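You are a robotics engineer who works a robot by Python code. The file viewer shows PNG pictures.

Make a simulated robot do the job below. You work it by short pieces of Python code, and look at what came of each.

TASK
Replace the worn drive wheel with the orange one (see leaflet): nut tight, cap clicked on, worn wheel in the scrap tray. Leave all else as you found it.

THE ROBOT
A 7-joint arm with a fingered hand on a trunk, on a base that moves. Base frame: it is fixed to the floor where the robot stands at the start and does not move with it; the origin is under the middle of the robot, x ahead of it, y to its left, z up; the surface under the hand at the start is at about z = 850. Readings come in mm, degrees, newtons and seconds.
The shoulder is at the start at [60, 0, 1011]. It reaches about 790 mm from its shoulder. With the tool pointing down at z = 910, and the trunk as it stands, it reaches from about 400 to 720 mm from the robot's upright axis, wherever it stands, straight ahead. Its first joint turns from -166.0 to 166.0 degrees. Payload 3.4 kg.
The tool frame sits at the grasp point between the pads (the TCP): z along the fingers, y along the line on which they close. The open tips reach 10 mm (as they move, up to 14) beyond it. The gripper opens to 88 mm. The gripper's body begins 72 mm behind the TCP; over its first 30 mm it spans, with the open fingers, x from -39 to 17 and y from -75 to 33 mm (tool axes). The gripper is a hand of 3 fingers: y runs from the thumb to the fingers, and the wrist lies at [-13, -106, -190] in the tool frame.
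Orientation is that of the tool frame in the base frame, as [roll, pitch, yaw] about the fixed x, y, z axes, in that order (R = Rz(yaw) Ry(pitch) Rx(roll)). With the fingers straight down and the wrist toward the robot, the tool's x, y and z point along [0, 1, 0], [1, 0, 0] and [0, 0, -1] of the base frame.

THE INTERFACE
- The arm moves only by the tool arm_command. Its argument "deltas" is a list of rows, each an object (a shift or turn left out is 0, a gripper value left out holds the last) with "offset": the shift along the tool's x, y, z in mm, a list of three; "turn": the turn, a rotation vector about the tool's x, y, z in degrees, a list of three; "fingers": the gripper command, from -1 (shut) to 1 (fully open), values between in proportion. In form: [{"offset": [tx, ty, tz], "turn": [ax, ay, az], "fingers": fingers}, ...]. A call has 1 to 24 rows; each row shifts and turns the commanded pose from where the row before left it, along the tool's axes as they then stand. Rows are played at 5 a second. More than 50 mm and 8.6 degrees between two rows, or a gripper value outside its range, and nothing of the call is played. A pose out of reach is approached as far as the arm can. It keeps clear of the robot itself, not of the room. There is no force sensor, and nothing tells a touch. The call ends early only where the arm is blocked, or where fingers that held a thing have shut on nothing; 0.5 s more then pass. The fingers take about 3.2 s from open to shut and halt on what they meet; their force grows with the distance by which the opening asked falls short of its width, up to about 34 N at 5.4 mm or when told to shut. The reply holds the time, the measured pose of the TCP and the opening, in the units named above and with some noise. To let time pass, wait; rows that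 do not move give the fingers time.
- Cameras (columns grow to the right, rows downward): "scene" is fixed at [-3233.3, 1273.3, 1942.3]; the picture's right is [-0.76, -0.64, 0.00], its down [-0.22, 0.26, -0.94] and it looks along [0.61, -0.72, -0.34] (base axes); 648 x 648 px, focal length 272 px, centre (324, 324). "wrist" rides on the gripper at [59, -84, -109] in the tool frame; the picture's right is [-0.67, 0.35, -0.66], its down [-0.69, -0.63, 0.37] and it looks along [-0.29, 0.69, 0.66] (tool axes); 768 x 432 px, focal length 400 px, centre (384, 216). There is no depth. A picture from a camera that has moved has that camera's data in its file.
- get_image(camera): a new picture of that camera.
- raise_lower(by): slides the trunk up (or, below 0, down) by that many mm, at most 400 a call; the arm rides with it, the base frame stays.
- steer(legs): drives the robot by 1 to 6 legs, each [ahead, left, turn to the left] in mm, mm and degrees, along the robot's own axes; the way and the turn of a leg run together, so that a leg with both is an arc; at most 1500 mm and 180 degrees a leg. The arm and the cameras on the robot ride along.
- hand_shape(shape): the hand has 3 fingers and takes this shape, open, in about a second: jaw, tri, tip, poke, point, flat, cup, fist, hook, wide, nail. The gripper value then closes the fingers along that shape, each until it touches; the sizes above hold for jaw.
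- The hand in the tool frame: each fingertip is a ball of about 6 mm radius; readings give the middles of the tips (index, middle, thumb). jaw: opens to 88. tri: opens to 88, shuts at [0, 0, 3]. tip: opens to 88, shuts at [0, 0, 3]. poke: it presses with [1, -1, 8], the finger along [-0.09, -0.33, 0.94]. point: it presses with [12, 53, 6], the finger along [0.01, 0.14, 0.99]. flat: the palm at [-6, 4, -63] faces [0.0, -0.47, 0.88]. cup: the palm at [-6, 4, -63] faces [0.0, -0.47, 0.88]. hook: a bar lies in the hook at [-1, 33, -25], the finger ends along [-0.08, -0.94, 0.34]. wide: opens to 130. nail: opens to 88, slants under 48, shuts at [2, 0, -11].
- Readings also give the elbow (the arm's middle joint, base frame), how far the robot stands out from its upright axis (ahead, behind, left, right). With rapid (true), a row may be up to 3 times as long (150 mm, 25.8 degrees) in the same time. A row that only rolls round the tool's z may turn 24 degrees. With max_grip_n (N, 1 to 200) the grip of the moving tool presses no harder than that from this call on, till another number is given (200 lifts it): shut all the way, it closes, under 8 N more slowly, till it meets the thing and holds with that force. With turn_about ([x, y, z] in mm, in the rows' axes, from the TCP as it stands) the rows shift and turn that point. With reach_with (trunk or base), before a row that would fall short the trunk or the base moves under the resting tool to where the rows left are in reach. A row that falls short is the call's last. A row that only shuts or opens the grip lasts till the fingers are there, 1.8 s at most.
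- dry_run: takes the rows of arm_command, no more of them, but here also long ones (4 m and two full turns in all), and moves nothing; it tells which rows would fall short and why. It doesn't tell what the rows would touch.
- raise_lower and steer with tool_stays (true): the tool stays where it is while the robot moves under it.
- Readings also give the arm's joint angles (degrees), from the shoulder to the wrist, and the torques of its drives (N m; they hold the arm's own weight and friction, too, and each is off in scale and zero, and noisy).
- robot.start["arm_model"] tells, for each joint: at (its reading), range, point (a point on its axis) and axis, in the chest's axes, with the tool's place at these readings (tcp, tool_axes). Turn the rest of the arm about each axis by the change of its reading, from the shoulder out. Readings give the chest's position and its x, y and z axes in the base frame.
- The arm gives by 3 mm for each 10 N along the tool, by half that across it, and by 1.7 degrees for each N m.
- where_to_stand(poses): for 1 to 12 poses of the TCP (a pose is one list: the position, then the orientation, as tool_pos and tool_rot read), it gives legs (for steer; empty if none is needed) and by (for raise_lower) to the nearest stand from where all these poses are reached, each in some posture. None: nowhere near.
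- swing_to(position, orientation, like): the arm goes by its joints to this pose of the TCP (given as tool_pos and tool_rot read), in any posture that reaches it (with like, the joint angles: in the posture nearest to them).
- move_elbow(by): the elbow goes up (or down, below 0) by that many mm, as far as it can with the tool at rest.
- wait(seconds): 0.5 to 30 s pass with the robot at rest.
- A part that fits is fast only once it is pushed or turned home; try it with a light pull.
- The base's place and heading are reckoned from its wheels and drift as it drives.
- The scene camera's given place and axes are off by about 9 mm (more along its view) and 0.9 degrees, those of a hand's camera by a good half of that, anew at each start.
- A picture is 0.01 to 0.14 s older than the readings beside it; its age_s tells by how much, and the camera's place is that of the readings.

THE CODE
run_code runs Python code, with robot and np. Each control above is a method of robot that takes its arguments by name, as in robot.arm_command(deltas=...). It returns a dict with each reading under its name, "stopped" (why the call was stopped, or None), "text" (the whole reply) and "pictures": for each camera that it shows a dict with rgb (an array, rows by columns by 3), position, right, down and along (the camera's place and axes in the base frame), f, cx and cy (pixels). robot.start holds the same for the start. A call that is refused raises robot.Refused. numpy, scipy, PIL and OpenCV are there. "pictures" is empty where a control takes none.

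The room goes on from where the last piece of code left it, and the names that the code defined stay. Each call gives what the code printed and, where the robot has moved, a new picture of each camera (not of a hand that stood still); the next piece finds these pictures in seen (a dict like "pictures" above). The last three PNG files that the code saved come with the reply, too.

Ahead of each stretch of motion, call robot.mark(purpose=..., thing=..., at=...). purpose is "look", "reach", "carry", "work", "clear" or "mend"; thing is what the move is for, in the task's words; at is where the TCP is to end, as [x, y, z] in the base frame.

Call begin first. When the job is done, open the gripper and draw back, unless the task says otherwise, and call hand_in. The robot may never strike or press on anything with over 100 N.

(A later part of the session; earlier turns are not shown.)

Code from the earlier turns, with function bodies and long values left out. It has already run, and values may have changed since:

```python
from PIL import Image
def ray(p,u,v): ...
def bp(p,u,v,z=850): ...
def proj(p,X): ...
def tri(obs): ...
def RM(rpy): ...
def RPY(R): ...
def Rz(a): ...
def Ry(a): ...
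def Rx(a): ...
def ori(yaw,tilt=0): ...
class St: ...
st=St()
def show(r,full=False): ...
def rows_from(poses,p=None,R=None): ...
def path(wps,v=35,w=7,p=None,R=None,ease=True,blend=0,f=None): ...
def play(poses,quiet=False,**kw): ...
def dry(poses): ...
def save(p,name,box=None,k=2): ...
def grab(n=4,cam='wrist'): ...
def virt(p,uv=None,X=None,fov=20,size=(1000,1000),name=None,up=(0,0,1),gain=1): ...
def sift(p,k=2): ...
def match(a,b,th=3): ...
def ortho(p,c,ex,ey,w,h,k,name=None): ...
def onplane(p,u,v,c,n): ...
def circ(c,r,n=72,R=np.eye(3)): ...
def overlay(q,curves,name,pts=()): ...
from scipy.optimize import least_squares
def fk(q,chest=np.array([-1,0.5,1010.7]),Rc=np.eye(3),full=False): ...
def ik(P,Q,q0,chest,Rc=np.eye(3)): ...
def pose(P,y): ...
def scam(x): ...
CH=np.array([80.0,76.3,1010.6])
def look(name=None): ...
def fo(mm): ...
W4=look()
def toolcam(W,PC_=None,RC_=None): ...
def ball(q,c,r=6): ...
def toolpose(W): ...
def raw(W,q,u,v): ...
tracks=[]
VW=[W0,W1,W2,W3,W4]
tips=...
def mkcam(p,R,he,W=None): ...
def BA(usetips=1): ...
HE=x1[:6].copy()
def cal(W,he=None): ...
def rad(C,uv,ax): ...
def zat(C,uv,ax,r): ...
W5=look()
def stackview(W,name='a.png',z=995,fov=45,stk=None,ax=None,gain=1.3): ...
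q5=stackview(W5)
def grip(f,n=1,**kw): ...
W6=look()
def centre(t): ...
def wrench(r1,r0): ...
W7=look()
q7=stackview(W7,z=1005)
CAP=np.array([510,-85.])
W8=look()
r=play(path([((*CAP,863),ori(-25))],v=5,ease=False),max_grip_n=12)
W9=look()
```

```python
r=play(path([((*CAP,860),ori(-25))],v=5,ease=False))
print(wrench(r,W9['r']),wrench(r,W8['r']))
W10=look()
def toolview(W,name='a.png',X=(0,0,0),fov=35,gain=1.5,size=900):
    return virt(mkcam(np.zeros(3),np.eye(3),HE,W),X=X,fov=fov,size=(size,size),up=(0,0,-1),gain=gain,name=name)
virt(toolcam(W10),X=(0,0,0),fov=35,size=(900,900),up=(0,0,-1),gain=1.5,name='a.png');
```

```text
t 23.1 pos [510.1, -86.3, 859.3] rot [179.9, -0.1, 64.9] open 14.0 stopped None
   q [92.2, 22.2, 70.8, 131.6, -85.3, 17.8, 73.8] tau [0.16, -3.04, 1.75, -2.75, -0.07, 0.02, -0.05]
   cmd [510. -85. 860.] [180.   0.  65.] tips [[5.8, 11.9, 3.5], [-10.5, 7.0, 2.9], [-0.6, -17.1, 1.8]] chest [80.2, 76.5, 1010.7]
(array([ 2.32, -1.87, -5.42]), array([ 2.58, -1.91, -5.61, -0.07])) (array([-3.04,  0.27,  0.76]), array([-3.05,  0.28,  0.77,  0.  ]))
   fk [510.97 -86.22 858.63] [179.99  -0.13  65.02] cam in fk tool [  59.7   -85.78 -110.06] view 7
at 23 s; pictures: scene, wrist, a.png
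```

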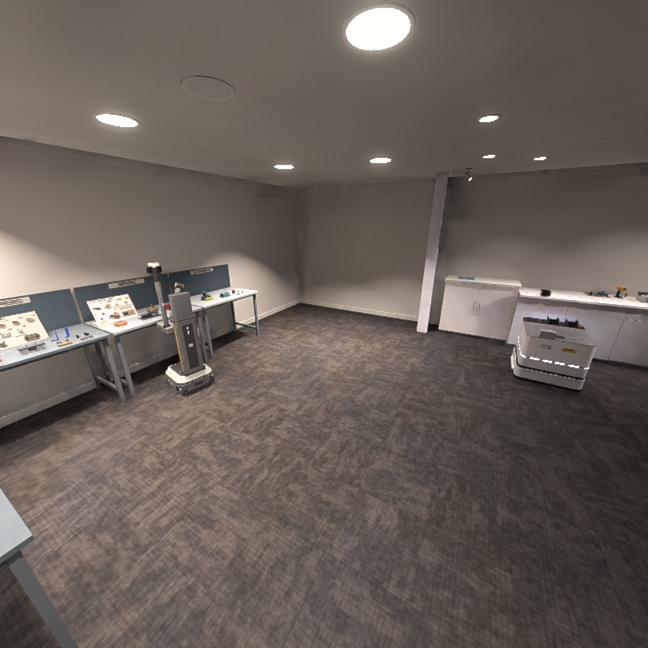

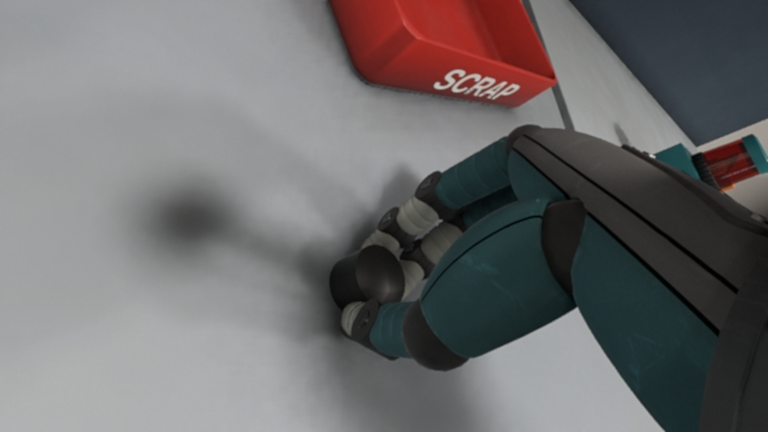

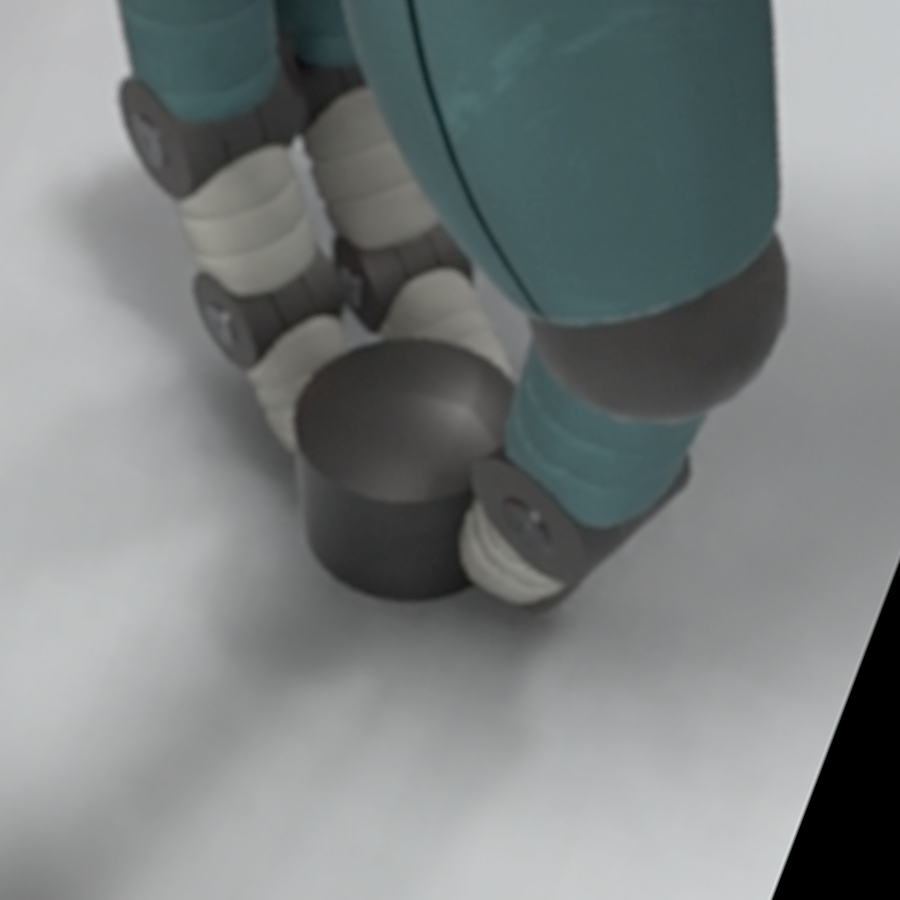

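```python
robot.mark(purpose='clear',thing='cap',at=[510,-85,900])
r=grip(fo(36))
W11=look();toolview(W11,'a.png')
AX=np.array([548.5,184.8])
ps=path([((*CAP,920),ori(-25)),((530,60,1040),ori(-65)),((*AX,1040),ori(-110))],v=32,blend=1.3)
print(len(ps),dry(ps))
def dry2(poses): return robot.dry_run(deltas=rows_from(poses))['text']
print(dry2([((*CAP,920),ori(-25)),((530,60,1040),ori(-65)),((*AX,1040),ori(-110)),((*AX,996),ori(-110))]+[((*AX,996),ori(y)) for y in range(-90,171,20)]))
print(dry2([((*CAP,920),ori(-25)),((530,60,1040),ori(-65)),((*AX,1030),ori(-110))]+[((*AX,1030),ori(y)) for y in range(-115,-171,-5)]))
```

```text
t 24.8 pos [510.1, -86.6, 859.1] rot [179.9, 0.0, 64.9] open 36.4 stopped None
   q [92.1, 22.3, 70.8, 131.5, -85.2, 18.0, 73.6] tau [-0.71, -2.7, 2.02, -2.09, 0.03, -0.18, -0.09]
   cmd [510. -85. 860.] [180.   0.  65.] tips [[5.1, 25.3, 2.9], [-8.7, 23.8, 3.0], [-0.9, -22.8, 1.2]] chest [80.2, 76.3, 1010.6]
   fk [511.25 -86.32 858.71] [-179.98   -0.02   65.06] cam in fk tool [  59.46  -85.74 -109.75] view 8
16 every row is in reach
fingertips at the last pose, as now bent (base frame): [[544.0, 159.0, 1037.0], [532.0, 165.0, 1037.0], [556.0, 206.0, 1038.0]]
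would fall short: row 18 (row 18: joint 6 at its end (1 is at the shoulder); short by 0.0 mm and 12.0 degrees; the last pose is in reach with the trunk moved by 100.0 mm; with reach_with the robot looks for a place from which the rows are in reach)
fingertips at the last pose, as now bent (base frame): [[522.0, 185.0, 993.0], [526.0, 198.0, 993.0], [570.0, 181.0, 994.0]]
would fall short: row 6, 7, 8, 9, 10, 11, 12, 13, 14, 15 (row 6: joint 6 at its end (1 is at the shoulder); short by 1.0 mm and 3.0 degrees; the last pose is in reach with the trunk moved by 100.0 mm; with reach_with the robot looks for a place from which the rows are in reach)
fingertips at the last pose, as now bent (base frame): [[524.0, 176.0, 1027.0], [523.0, 190.0, 1027.0], [570.0, 189.0, 1028.0]]
at 25 s; pictures: scene, wrist, a.png
```

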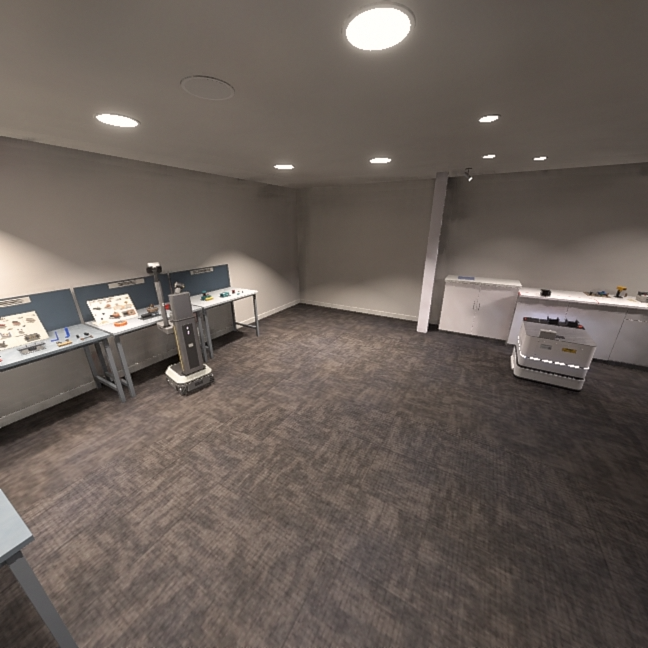

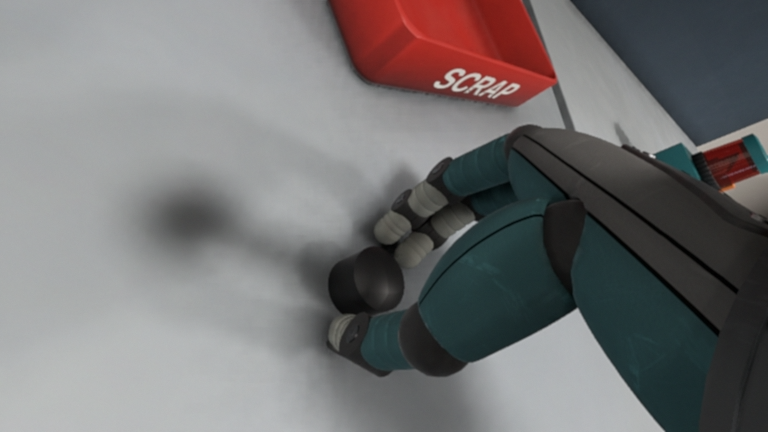

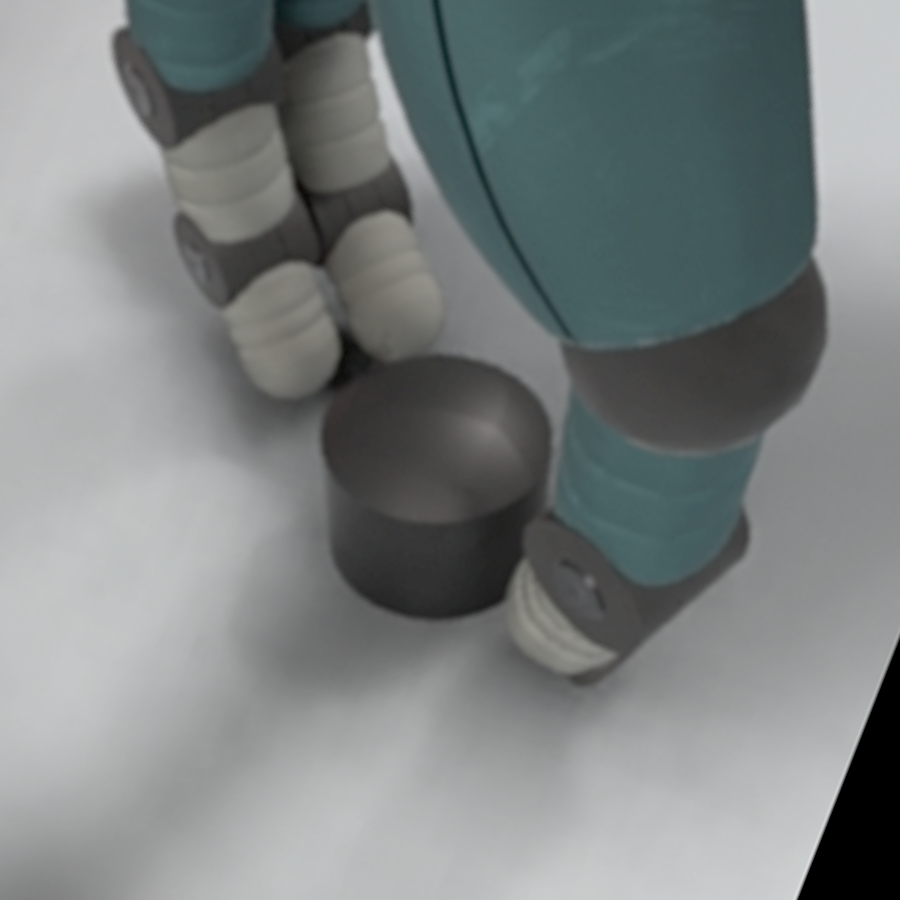

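```python
robot.mark(purpose='reach',thing='nut',at=[548.5,184.8,996])
ps=path([((*CAP,920),ori(-25)),((530,60,1040),ori(-65)),((*AX,1035),ori(-105))],v=32,blend=1.0)
ps[3][2]=fo(52)
r=play(ps)
W12=look();q12=stackview(W12,z=985,fov=40)
```

```text
STOPPED time: 25.6
tool_pos: [509.8, -84.9, 876.6]
tool_rot: [180.0, 0.0, 64.9]
opening: 36.5
shape: jaw
fingertips: [[5.1, 24.2, 2.8], [-8.7, 23.8, 3.0], [-0.5, -25.7, 3.3]]
joint angles: [98.5, 21.0, 77.9, 131.1, -75.1, 19.0, 64.4]
joint torques: [0.05, -2.08, 2.73, -4.07, -0.07, -0.14, -0.08]
elbow: [158.7, -28.9, 1252.2]
joints allow a turn about the tool's z of: [200.0, -210.0]
trunk travel left (down, up): [-485.0, 105.0]
robot x, y, heading: [78.7, 76.0, 0.3]
stands out: [478.0, 277.0, 280.0, 280.0]
chest position: [80.4, 76.3, 1010.6]
chest axes: [[1.0, -0.0005, 0.0005], [0.0005, 1.0, -0.0002], [-0.0005, 0.0002, 1.0]]
stopped in row 2: the held thing left the tool; the commanded pose is now the measured one
t 25.6 pos [509.8, -84.9, 876.6] rot [180.0, 0.0, 64.9] open 36.5 stopped stopped in row 2: the held thing left the tool; the commanded pose is now the measured one
   q [98.5, 21.0, 77.9, 131.1, -75.1, 19.0, 64.4] tau [0.05, -2.08, 2.73, -4.07, -0.07, -0.14, -0.08]
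   cmd [509.8 -84.9 876.6] [180.    0.   64.9] tips [[5.1, 24.2, 2.8], [-8.7, 23.8, 3.0], [-0.5, -25.7, 3.3]] chest [80.4, 76.3, 1010.6]
   fk [510.65 -85.1  875.23] [-179.91   -0.1    64.94] cam in fk tool [  58.67  -84.52 -109.74] view 9
at 26 s; pictures: scene, wrist, a.png
```

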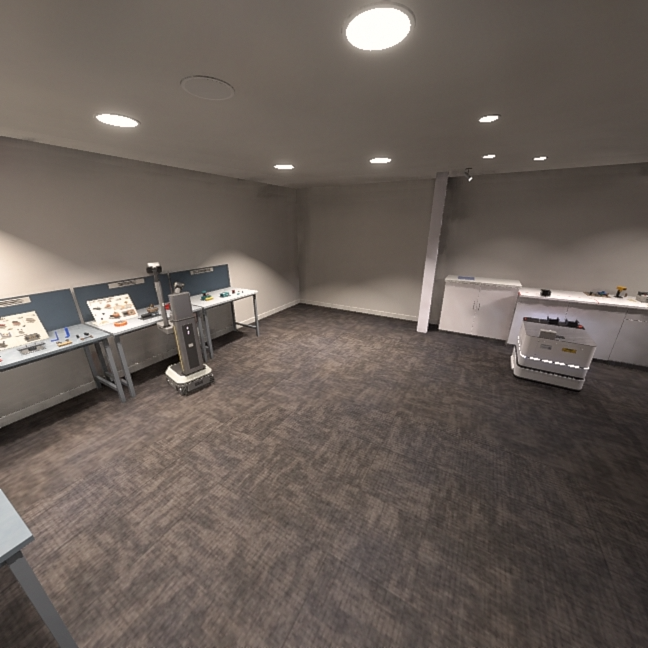

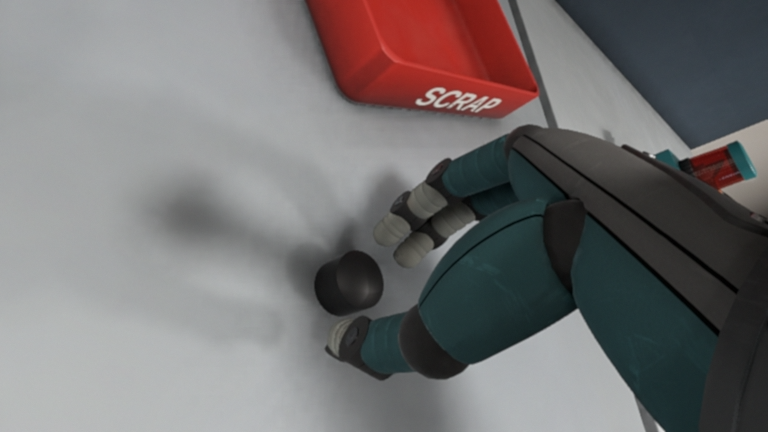

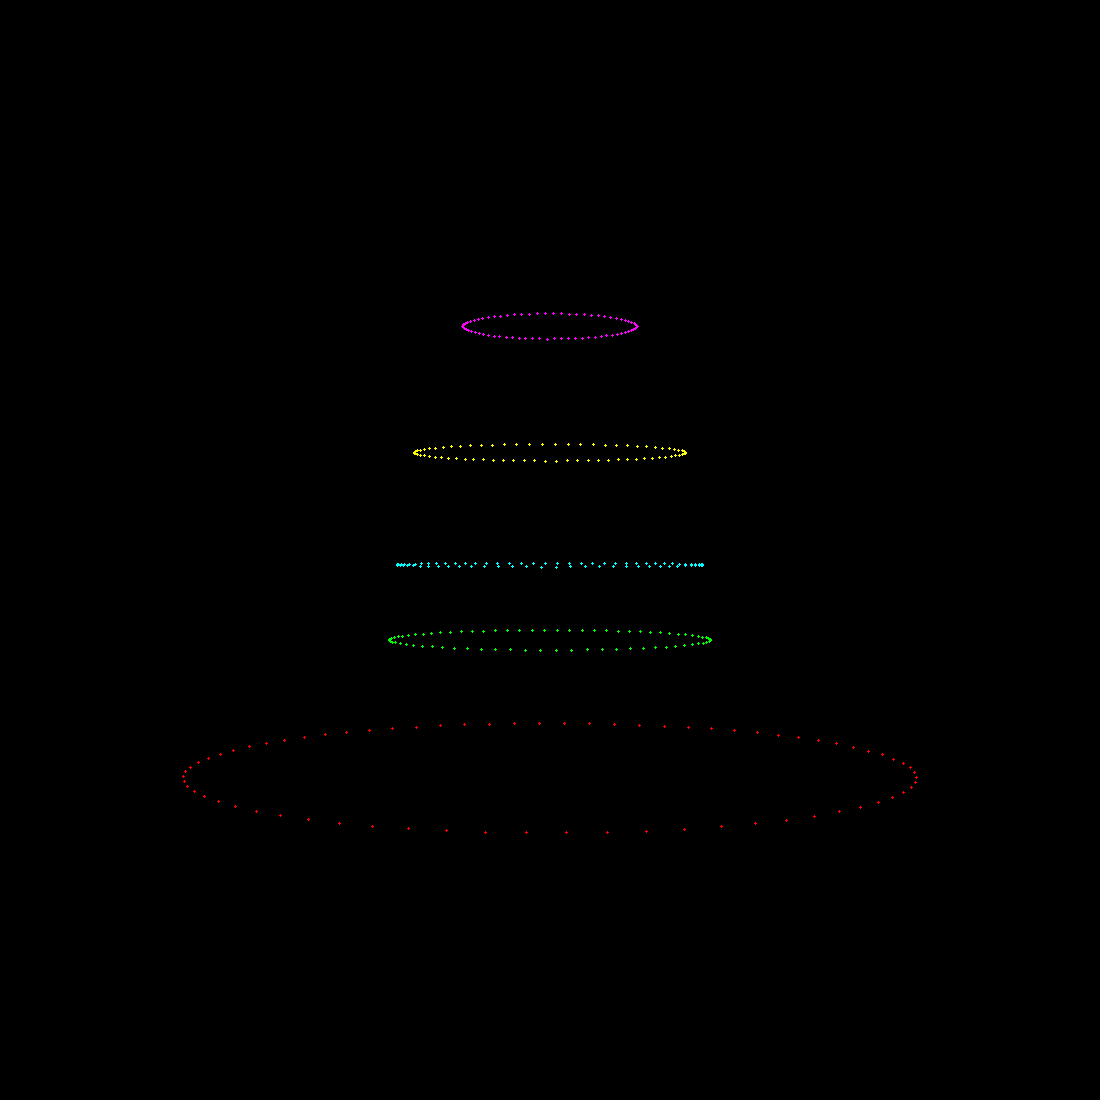

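```python
st.p,st.R=toolpose(W12);print(st.p)
ps=path([((*CAP,915),ori(-25)),((530,60,1040),ori(-65)),((*AX,1035),ori(-105))],v=32,blend=1.0,f=fo(52))
r=play(ps)
W13=look();q13=stackview(W13,z=985,fov=40)
```

```text
[509.98 -85.09 876.35]
t 29.5 pos [548.1, 187.4, 1034.6] rot [179.6, -0.1, -14.9] open 51.0 stopped None
   q [121.1, -41.7, 122.7, 63.9, -0.7, 105.0, 110.0] tau [0.03, 6.53, -4.37, -3.81, -0.39, 0.07, -0.02]
   cmd [ 548.5  184.8 1035. ] [180.   0. -15.] tips [[4.7, 31.7, 3.6], [-9.2, 32.4, 3.6], [-0.1, -33.0, 1.7]] chest [80.8, 77.1, 1010.7]
   fk [ 549.47  185.64 1033.72] [179.72   0.05 -15.01] cam in fk tool [  57.23  -85.81 -110.75] view 10
at 30 s; pictures: scene, wrist, a.png
```

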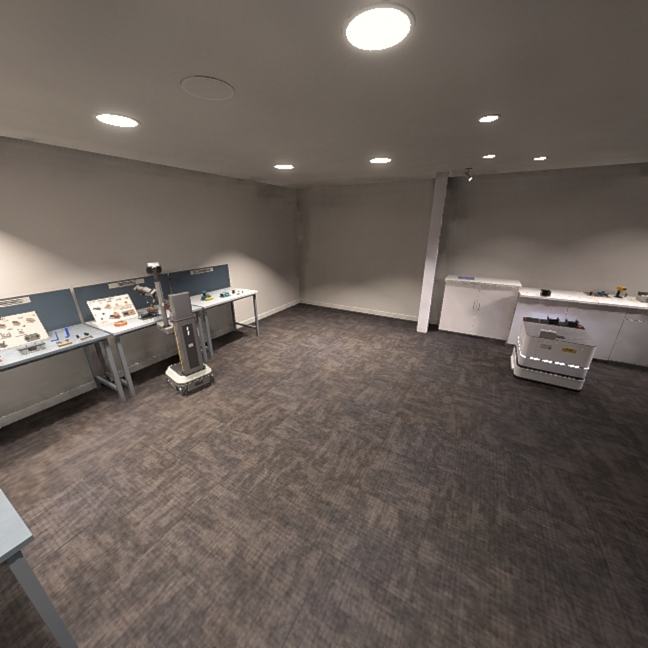

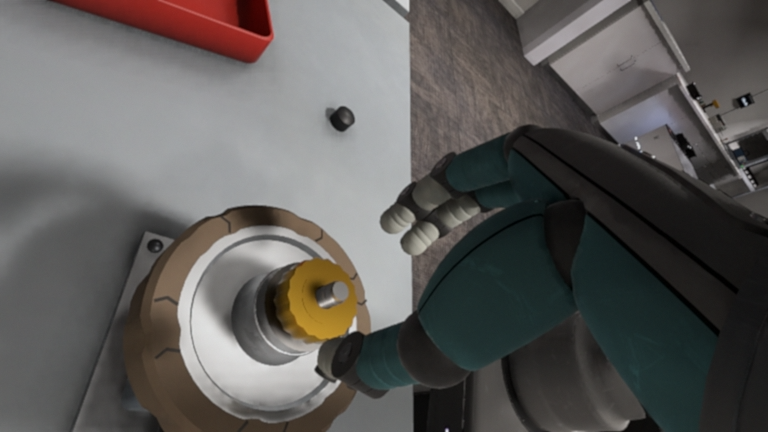

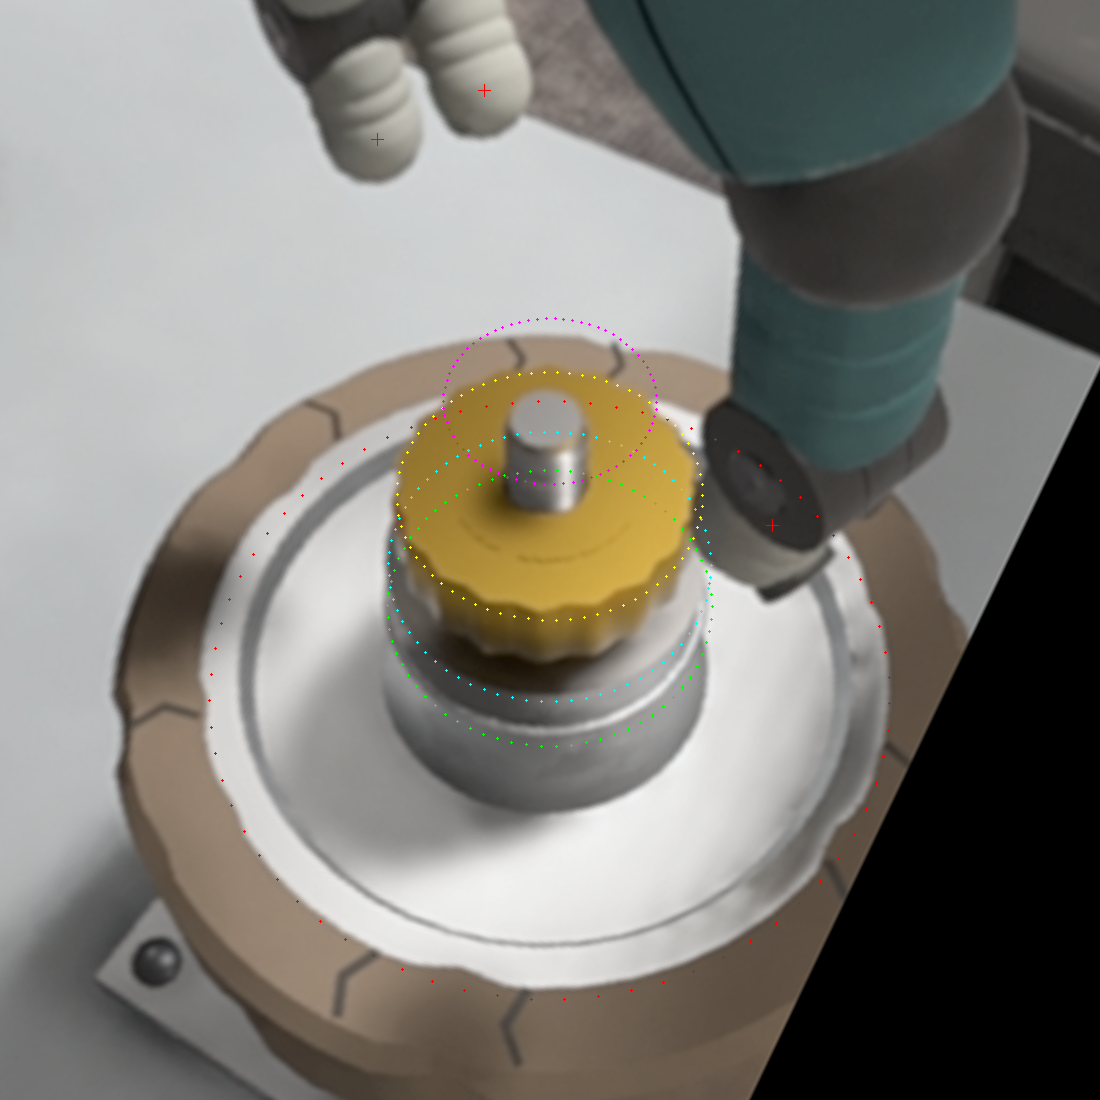

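```python
VW+= [W5,W7,W13]
ci=dict(c1=0,c2=1,c3=2,c4=3,c9=4,c7=5)
for vi,W,q_,ob in((5,W5,q5,dict(c1=(220,626),c2=(186,748),c3=(330,1027),c7=(899,635))),(6,W7,q7,dict(c1=(250,646),c2=(223,759),c3=(357,1008),c4=(499,1061),c9=(441,487),c7=(858,645))),(7,W13,q13,dict(c2=(506,1027),c1=(343,974),c9=(164,707),c7=(523,360)))):
    for k,uv in ob.items(): tracks[ci[k]].append((vi,raw(cal(W),q_,*uv)))
tips+=[((5,31.9,3.7),raw(cal(W13),q13,373,134),1.5),((-8.9,32.3,3.4),raw(cal(W13),q13,481,89),1.5),((5.3,24.5,3.0),raw(cal(W5),q5,403,365),1.5),((-9,24.8,2.9),raw(cal(W5),q5,497,322),1.5)]
x0,C0=BA(0);x1,C1=BA(1)
for C in(C0,C1):
    X=tri([(C[7],*raw(cal(W13),q13,546,420)),(C[6],*raw(cal(W7),q7,556,530))]);print('stud',X)
    print('screw',bp(C[7],155,246,858))
```

```text
he [-0.04 -3.78 -2.79  0.46 -0.14 -0.11] sd [0.98 1.11 4.59 0.18 0.16 0.17] base [ 2.03  2.   -0.14] cost 124.7490218492308
[[-0.44 -0.12 -0.17  0.02  0.07 -0.04]
 [ 3.14 -0.05  0.2  -0.02 -0.08  0.  ]
 [-0.06  0.27  0.48  0.01 -0.    0.03]
 [ 0.08 -0.   -0.6  -0.01 -0.02 -0.02]
 [ 0.19 -0.8  -0.    0.03  0.01 -0.01]
 [ 0.02  0.52  0.09 -0.    0.01 -0.  ]
 [-0.34 -0.03  0.63 -0.   -0.01 -0.01]
 [ 0.33  0.18 -0.32  0.01 -0.    0.03]]
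[[600.7  198.5  958.43]
 [591.39 217.79 958.28]
 [549.66 238.9  958.25]
 [528.35 234.85 958.23]
 [591.89 152.51 958.45]
 [511.71 145.69 958.46]
 [691.15 315.78 858.37]
 [569.67 347.79 859.59]]
centre [548.65 184.91  53.92] [-0.13 -0.    0.08 -0.01  0.11 -0.04]
[array([-2.81,  0.54]), array([-0.76,  1.28]), array([1.21, 3.03]), array([-1.15,  0.19]), array([-1.22, -1.29]), array([ 3.44, -3.71]), array([-2.05,  0.98]), array([-1.49,  0.12]), array([-1.54,  1.64]), array([-1.27,  1.9 ])]
he [-0.92 -4.02 -1.21  0.13  0.1  -0.18] sd [0.77 1.05 0.84 0.21 0.16 0.16] base [ 2.13  3.77 -0.32] cost 141.9075063017228
[[-0.53  0.04 -0.25  0.05  0.22 -0.02]
 [ 1.87 -0.11  0.31 -0.03 -0.13  0.01]
 [-0.06  0.19  0.2  -0.03  0.01  0.01]
 [ 0.33 -0.28 -0.76 -0.   -0.17 -0.01]
 [ 0.27 -0.89  0.44  0.07 -0.01  0.  ]
 [ 0.4   0.48  0.69 -0.    0.01 -0.01]
 [-0.19 -0.06  1.13 -0.01 -0.01 -0.01]
 [ 0.26  0.61 -0.33  0.02 -0.    0.01]]
[[600.8  198.85 959.62]
 [591.58 217.93 959.4 ]
 [550.11 238.87 959.39]
 [528.98 234.86 959.35]
 [592.06 153.26 959.51]
 [512.61 146.54 959.32]
 [694.38 316.37 857.4 ]
 [572.77 348.94 858.31]]
centre [549.21 185.39  53.43] [-0.12 -0.01  0.06  0.02  0.12 -0.06]
[array([-1.87, -0.01]), array([0.41, 0.86]), array([2.49, 3.13]), array([-0.29, -0.41]), array([-0.21, -1.75]), array([ 4.72, -3.07]), array([-1.1 ,  0.42]), array([-0.35, -0.31]), array([-0.55,  1.07]), array([-0.07,  1.48])]
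stud (array([ 548.93,  184.97, 1010.87]), [array([ 0.2, -0.3]), array([-0.4, -0.1])])
screw [608.84 138.36 858.  ]
stud (array([ 549.22,  185.35, 1010.93]), [array([ 0.5, -0.8]), array([-0.9, -0.2])])
screw [608.92 137.67 858.  ]
at 30 s; pictures: none, as the robot has not moved
```

```python
HE=(0.6*x0[:6]+0.4*x1[:6]);AX=np.array([548.8,185.0])
STK=((958.7,47.5),(975,21.3),(985,20.3),(1000,18),(1011,4.5))
print(toolpose(W13)[0])
robot.mark(purpose='reach',thing='nut',at=[548.8,185,997.5])
r=play(path([((548.8,184.5,997.5),ori(-105))],v=12))
W14=look();q14=stackview(W14,'a.png',z=990)
r=grip(-1,max_grip_n=34)
print(centre(r['fingertips']))
W15=look();q15=stackview(W15,'b.png',z=990)
def turnposes(y0,y1,z0,z1,step=18,ax=None):
    ax=st.p[:2].copy() if ax is None else ax
    return path([((*ax,z0+(z1-z0)*k),ori(y0+(y1-y0)*k)) for k in(1/3,2/3,1)],w=step)
print(dry(turnposes(-105,135,997.5,999)))
```

```text
[ 548.26  187.5  1035.04]
t 31.0 pos [549.0, 186.6, 998.3] rot [179.6, -0.1, -15.0] open 51.0 stopped None
   q [119.1, -43.1, 122.3, 70.1, 1.1, 99.2, 111.9] tau [-0.74, 6.74, -4.52, -3.42, -0.42, 0.01, 0.01]
   cmd [548.8 184.5 997.5] [180.   0. -15.] tips [[4.7, 31.7, 3.6], [-9.2, 32.4, 3.6], [-0.1, -33.0, 1.7]] chest [81.0, 76.4, 1011.0]
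   fk [549.91 184.6  997.25] [179.8    0.01 -15.14] cam in fk tool [  57.05  -86.12 -109.17] view 11
t 32.8 pos [549.3, 186.4, 998.1] rot [179.6, -0.2, -14.9] open 26.5 stopped None
   q [119.0, -43.1, 122.3, 70.2, 1.0, 99.1, 111.8] tau [-0.32, 6.42, -3.99, -3.78, -0.23, 0.44, 0.02]
   cmd [548.8 184.5 997.5] [180.   0. -15.] tips [[3.3, 21.6, 3.0], [-9.0, 21.1, 3.0], [-0.7, -20.0, 2.5]] chest [81.1, 76.3, 1011.0]
[-2.03  1.12 21.16]
   fk [549.8  184.71 996.97] [179.71   0.04 -14.95] cam in fk tool [  57.9   -85.08 -110.4 ] view 12
every row is in reach
fingertips at the last pose, as now bent (base frame): [[531.0, 199.0, 996.0], [540.0, 207.0, 996.0], [563.0, 172.0, 997.0]]
at 33 s; pictures: scene, wrist, a.png, b.png
```

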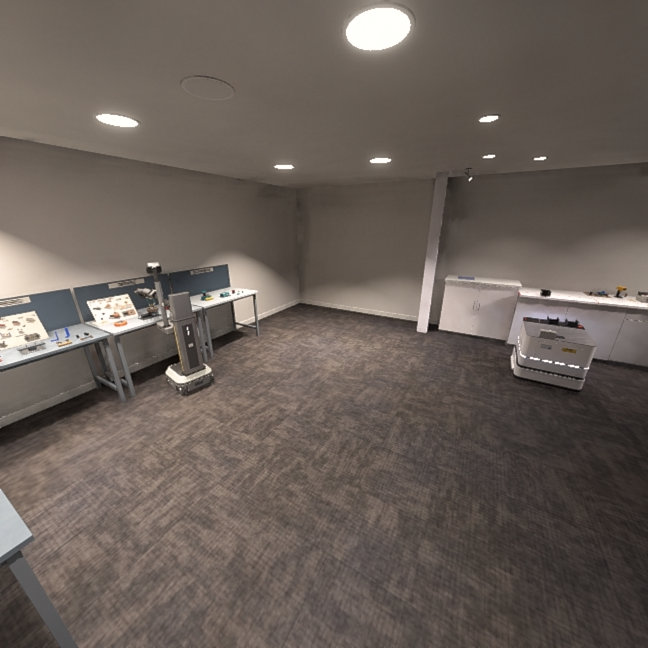

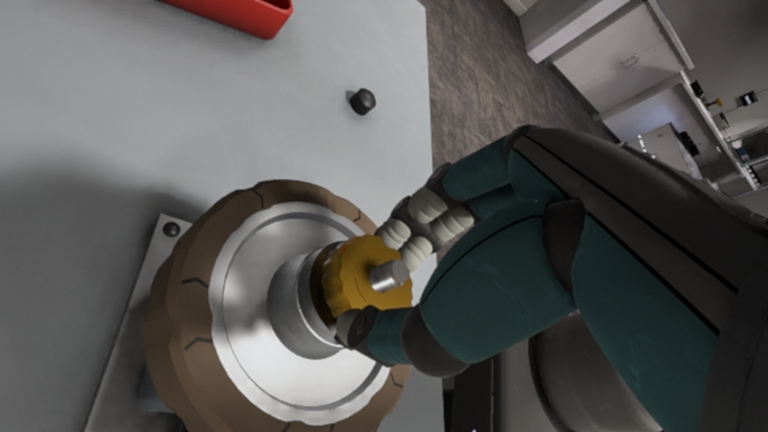

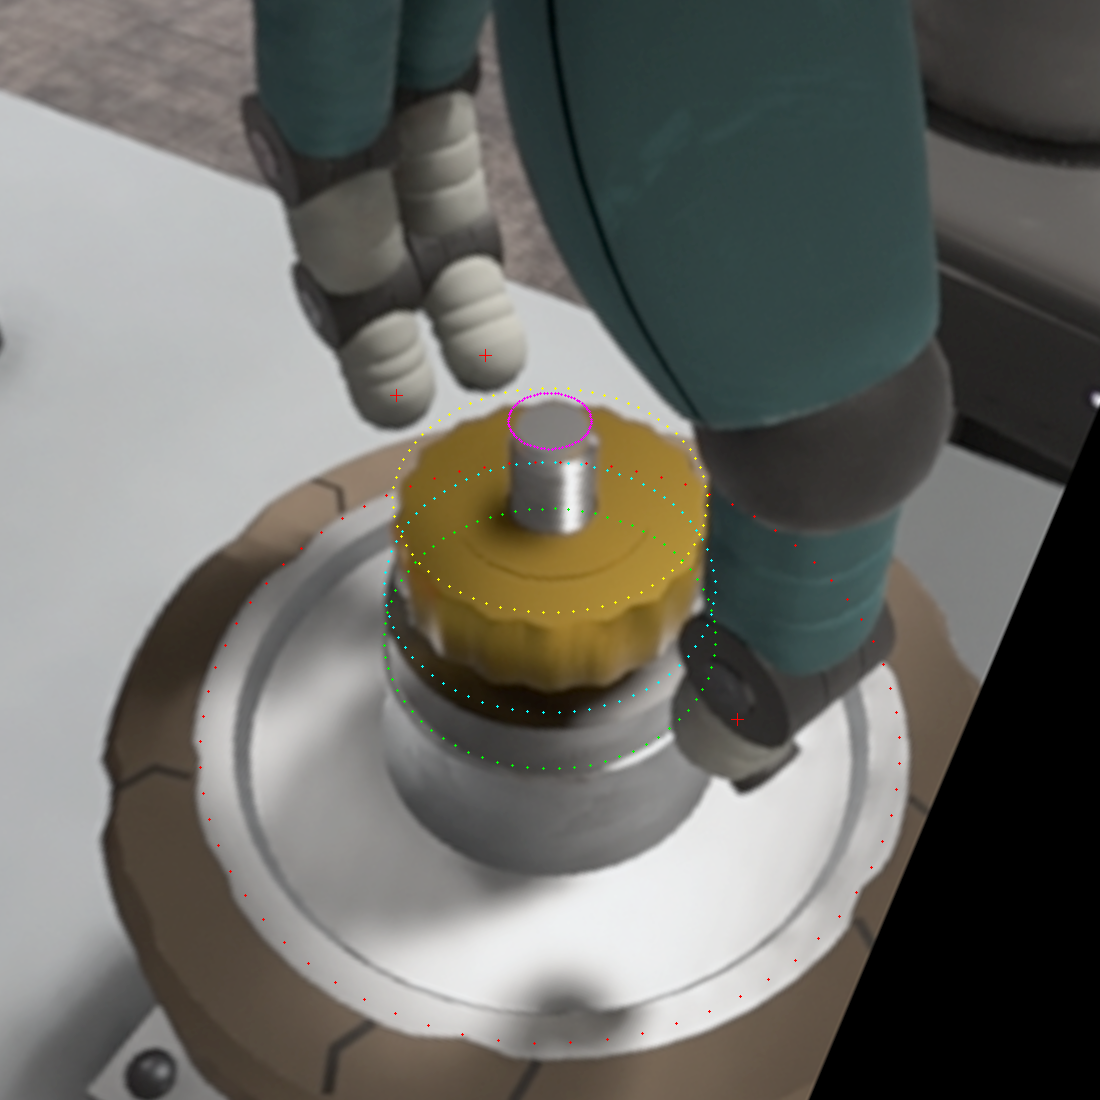

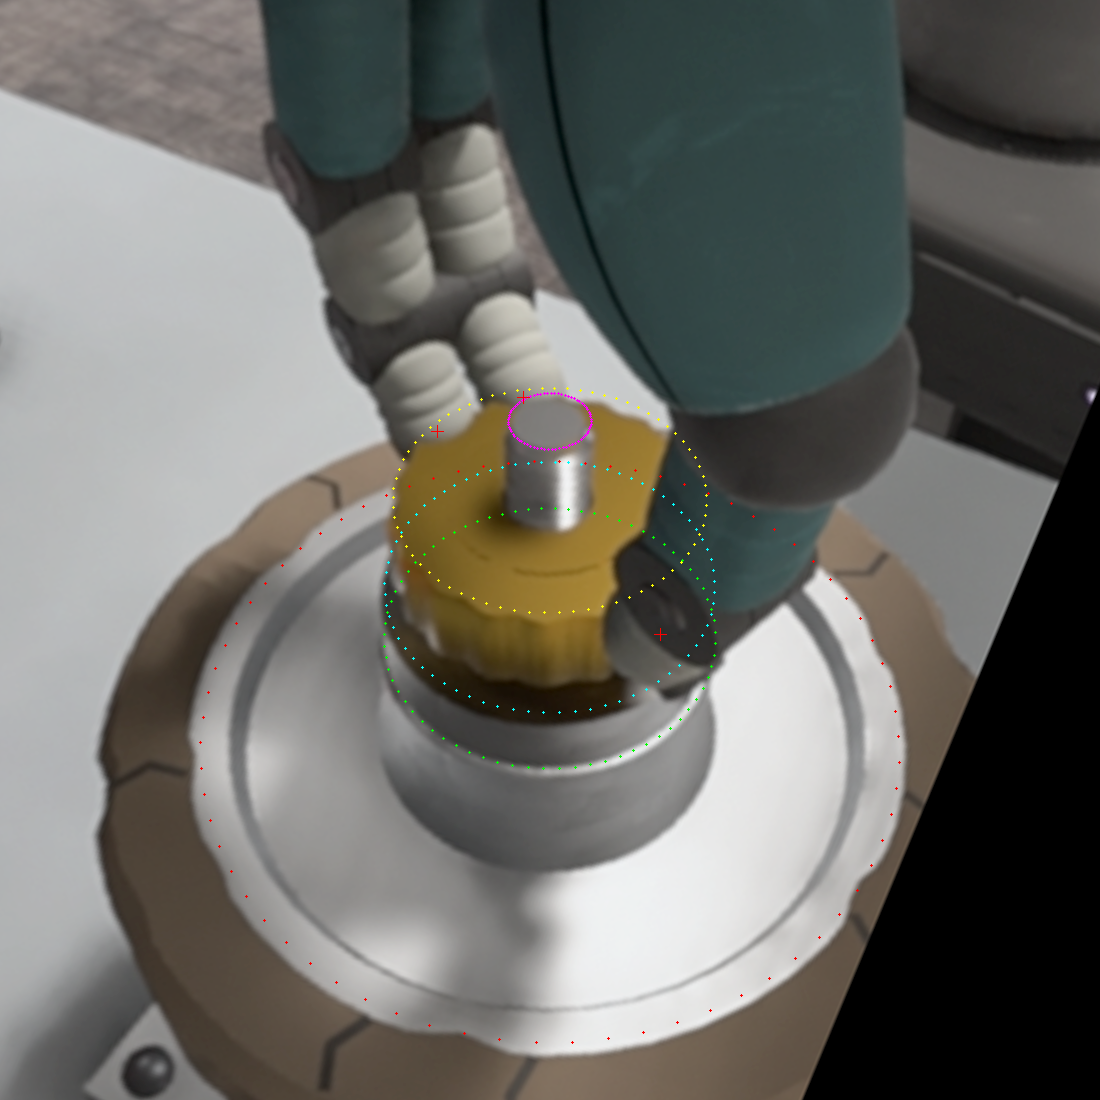

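```python
robot.mark(purpose='work',thing='nut',at=[548.8,185,999])
r=play(turnposes(-105,-55,997.5,997.7,step=10))
print(centre(r['fingertips']))
W16=look();q16=stackview(W16,'a.png',z=990)
def top(W,z,name=None,w=60,k=12,ax=None):
    ax=AX if ax is None else ax
    return ortho(cal(W),(*ax,z),(0,-1,0),(-1,0,0),w,w,k,name)
def cat(ims,name,g=1.4): Image.fromarray((255*(np.concatenate(ims,1)/255.)**(1/g)).astype(np.uint8)).save(name)
cat([toolview(W15,None,size=700)['rgb'],toolview(W16,None,size=700)['rgb']],'b.png',1)
```

```text
t 35.7 pos [545.3, 184.9, 998.7] rot [-180.0, 0.3, 35.1] open 24.0 stopped None
   q [101.1, -18.0, 121.6, 99.3, -23.0, 64.9, 86.6] tau [-0.68, 4.59, -2.77, -8.06, -1.14, -1.81, 0.49]
   cmd [548.8 184.5 997.7] [180.   0.  35.] tips [[13.8, 18.7, 2.7], [-10.1, 17.6, 1.2], [-3.9, -19.4, 2.4]] chest [78.8, 77.5, 1010.1]
[ 2.65  0.72 21.16]
   fk [547.66 181.9  996.39] [-179.75    0.39   34.87] cam in fk tool [  58.05  -88.33 -111.33] view 13
at 36 s; pictures: scene, wrist, a.png, b.png
```

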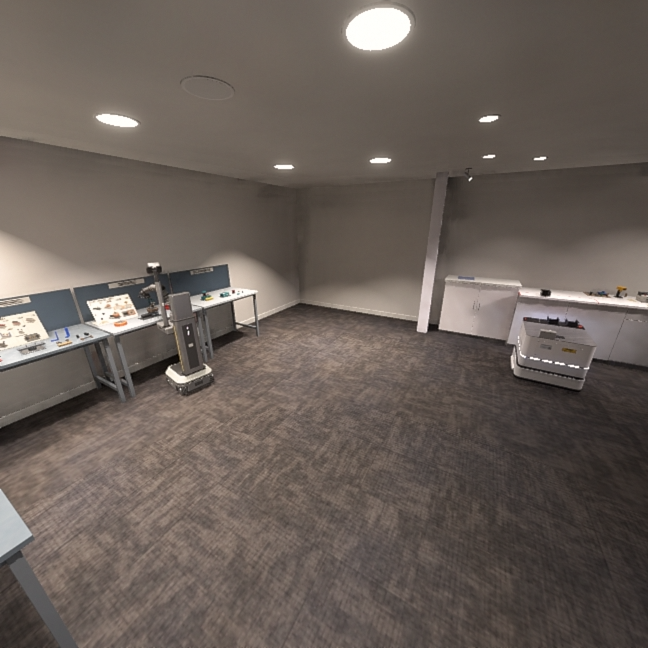

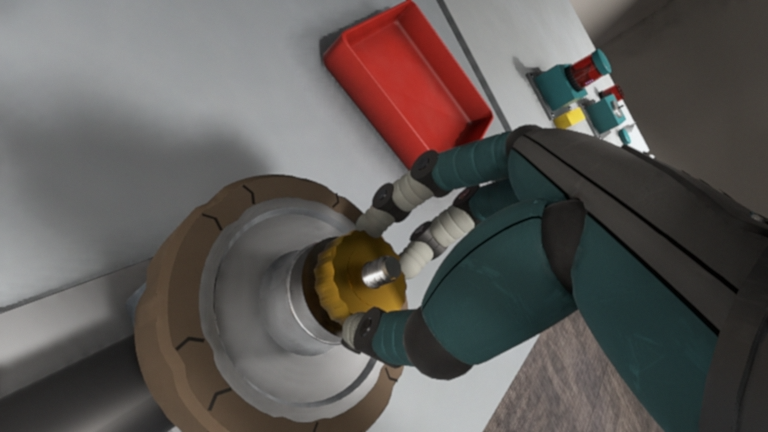

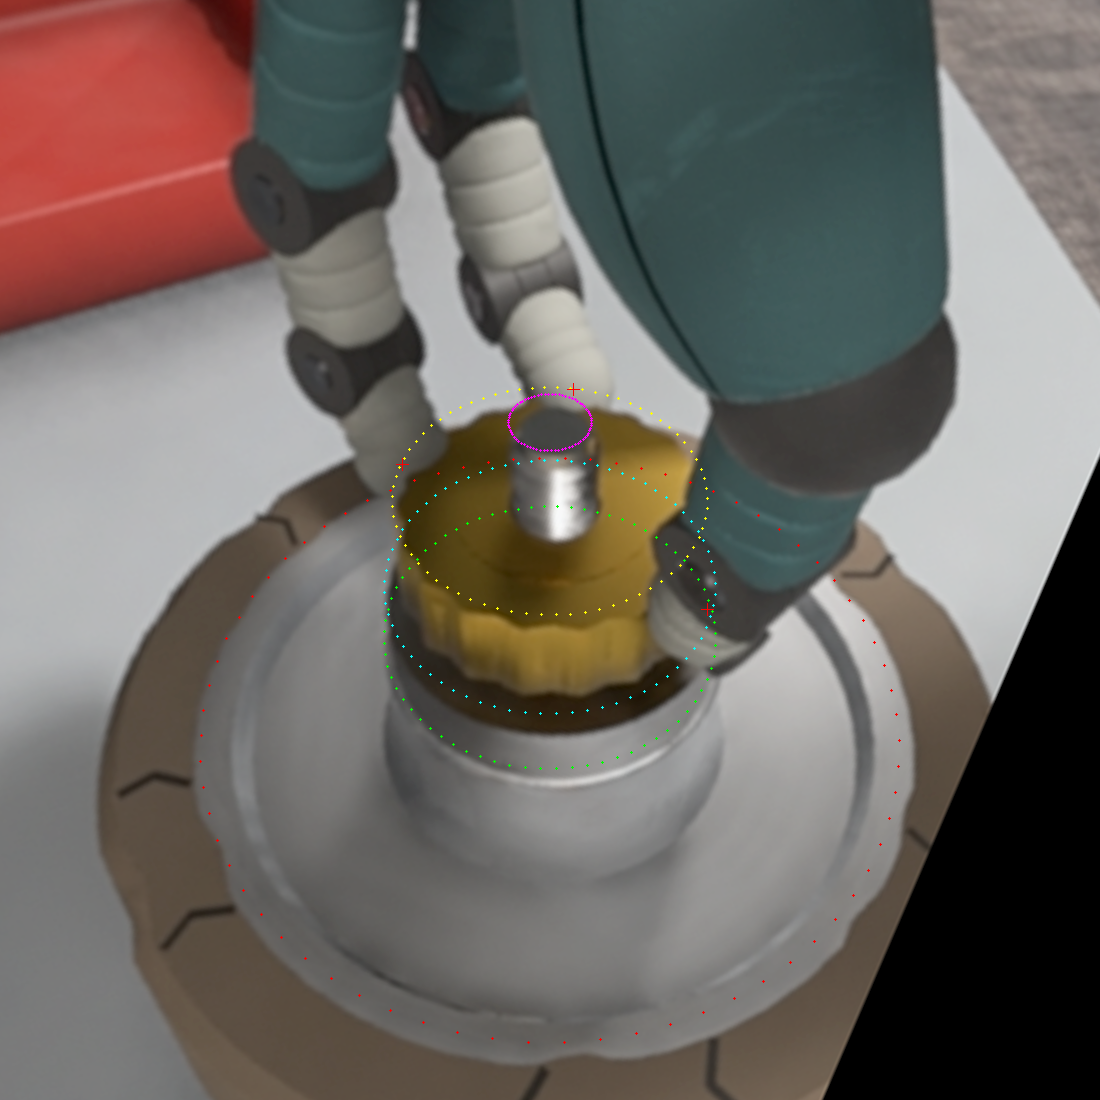

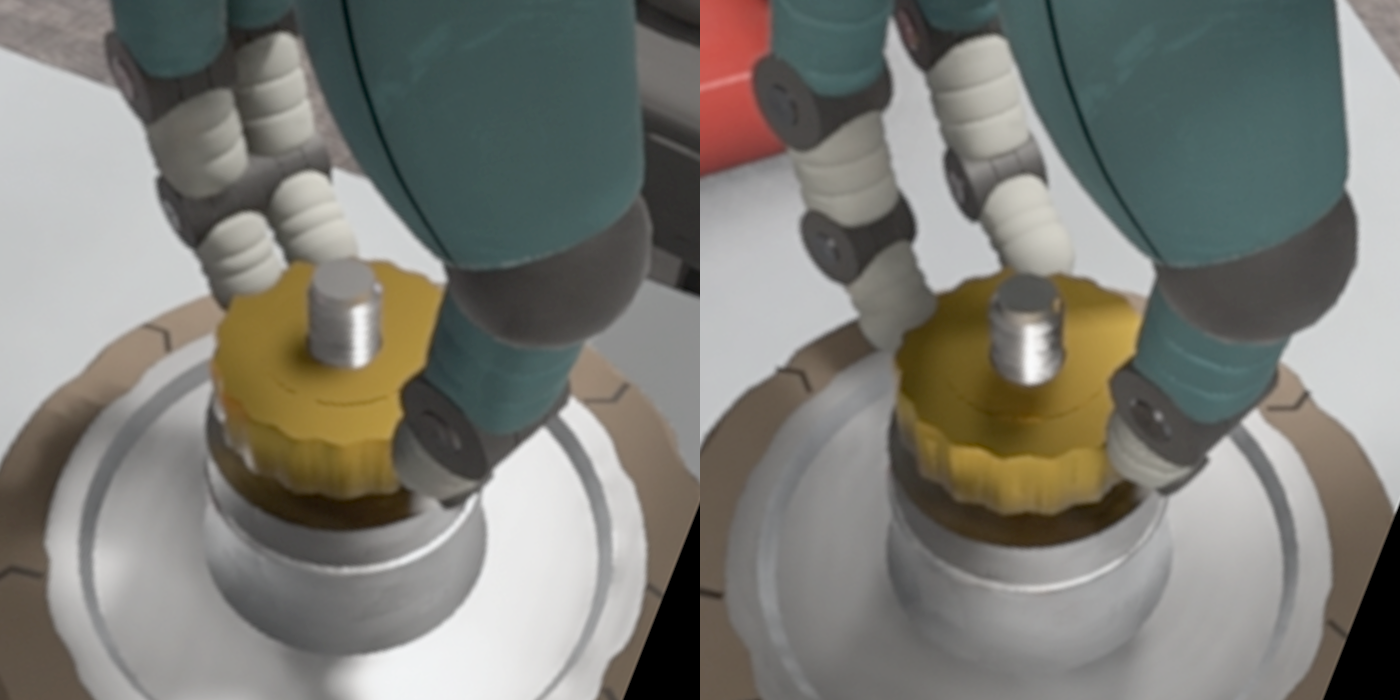

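```python
r=play(turnposes(-55,135,997.7,999,step=16),max_grip_n=14)
print(centre(r['fingertips']))
W17=look();q17=stackview(W17,'a.png',z=990)
cat([toolview(W15,None,size=700)['rgb'],toolview(W17,None,size=700)['rgb']],'b.png',1)
```

```text
t 39.0 pos [549.9, 185.1, 999.1] rot [179.8, 0.0, -134.8] open 30.9 stopped None
   q [31.3, 67.4, 92.0, 62.0, -32.5, 106.8, -92.3] tau [0.58, -7.86, 6.2, -0.71, 0.47, 0.73, 0.11]
   cmd [548.8 184.5 999. ] [-180.    0. -135.] tips [[5.5, 22.2, 2.9], [-9.5, 20.3, 3.2], [-0.8, -21.8, 1.6]] chest [80.6, 77.4, 1012.0]
[ 0.64  0.45 22.29]
   fk [549.31 183.71 998.28] [ 179.73    0.11 -134.73] cam in fk tool [  57.61  -82.78 -110.13] view 14
at 39 s; pictures: scene, wrist, a.png, b.png
```

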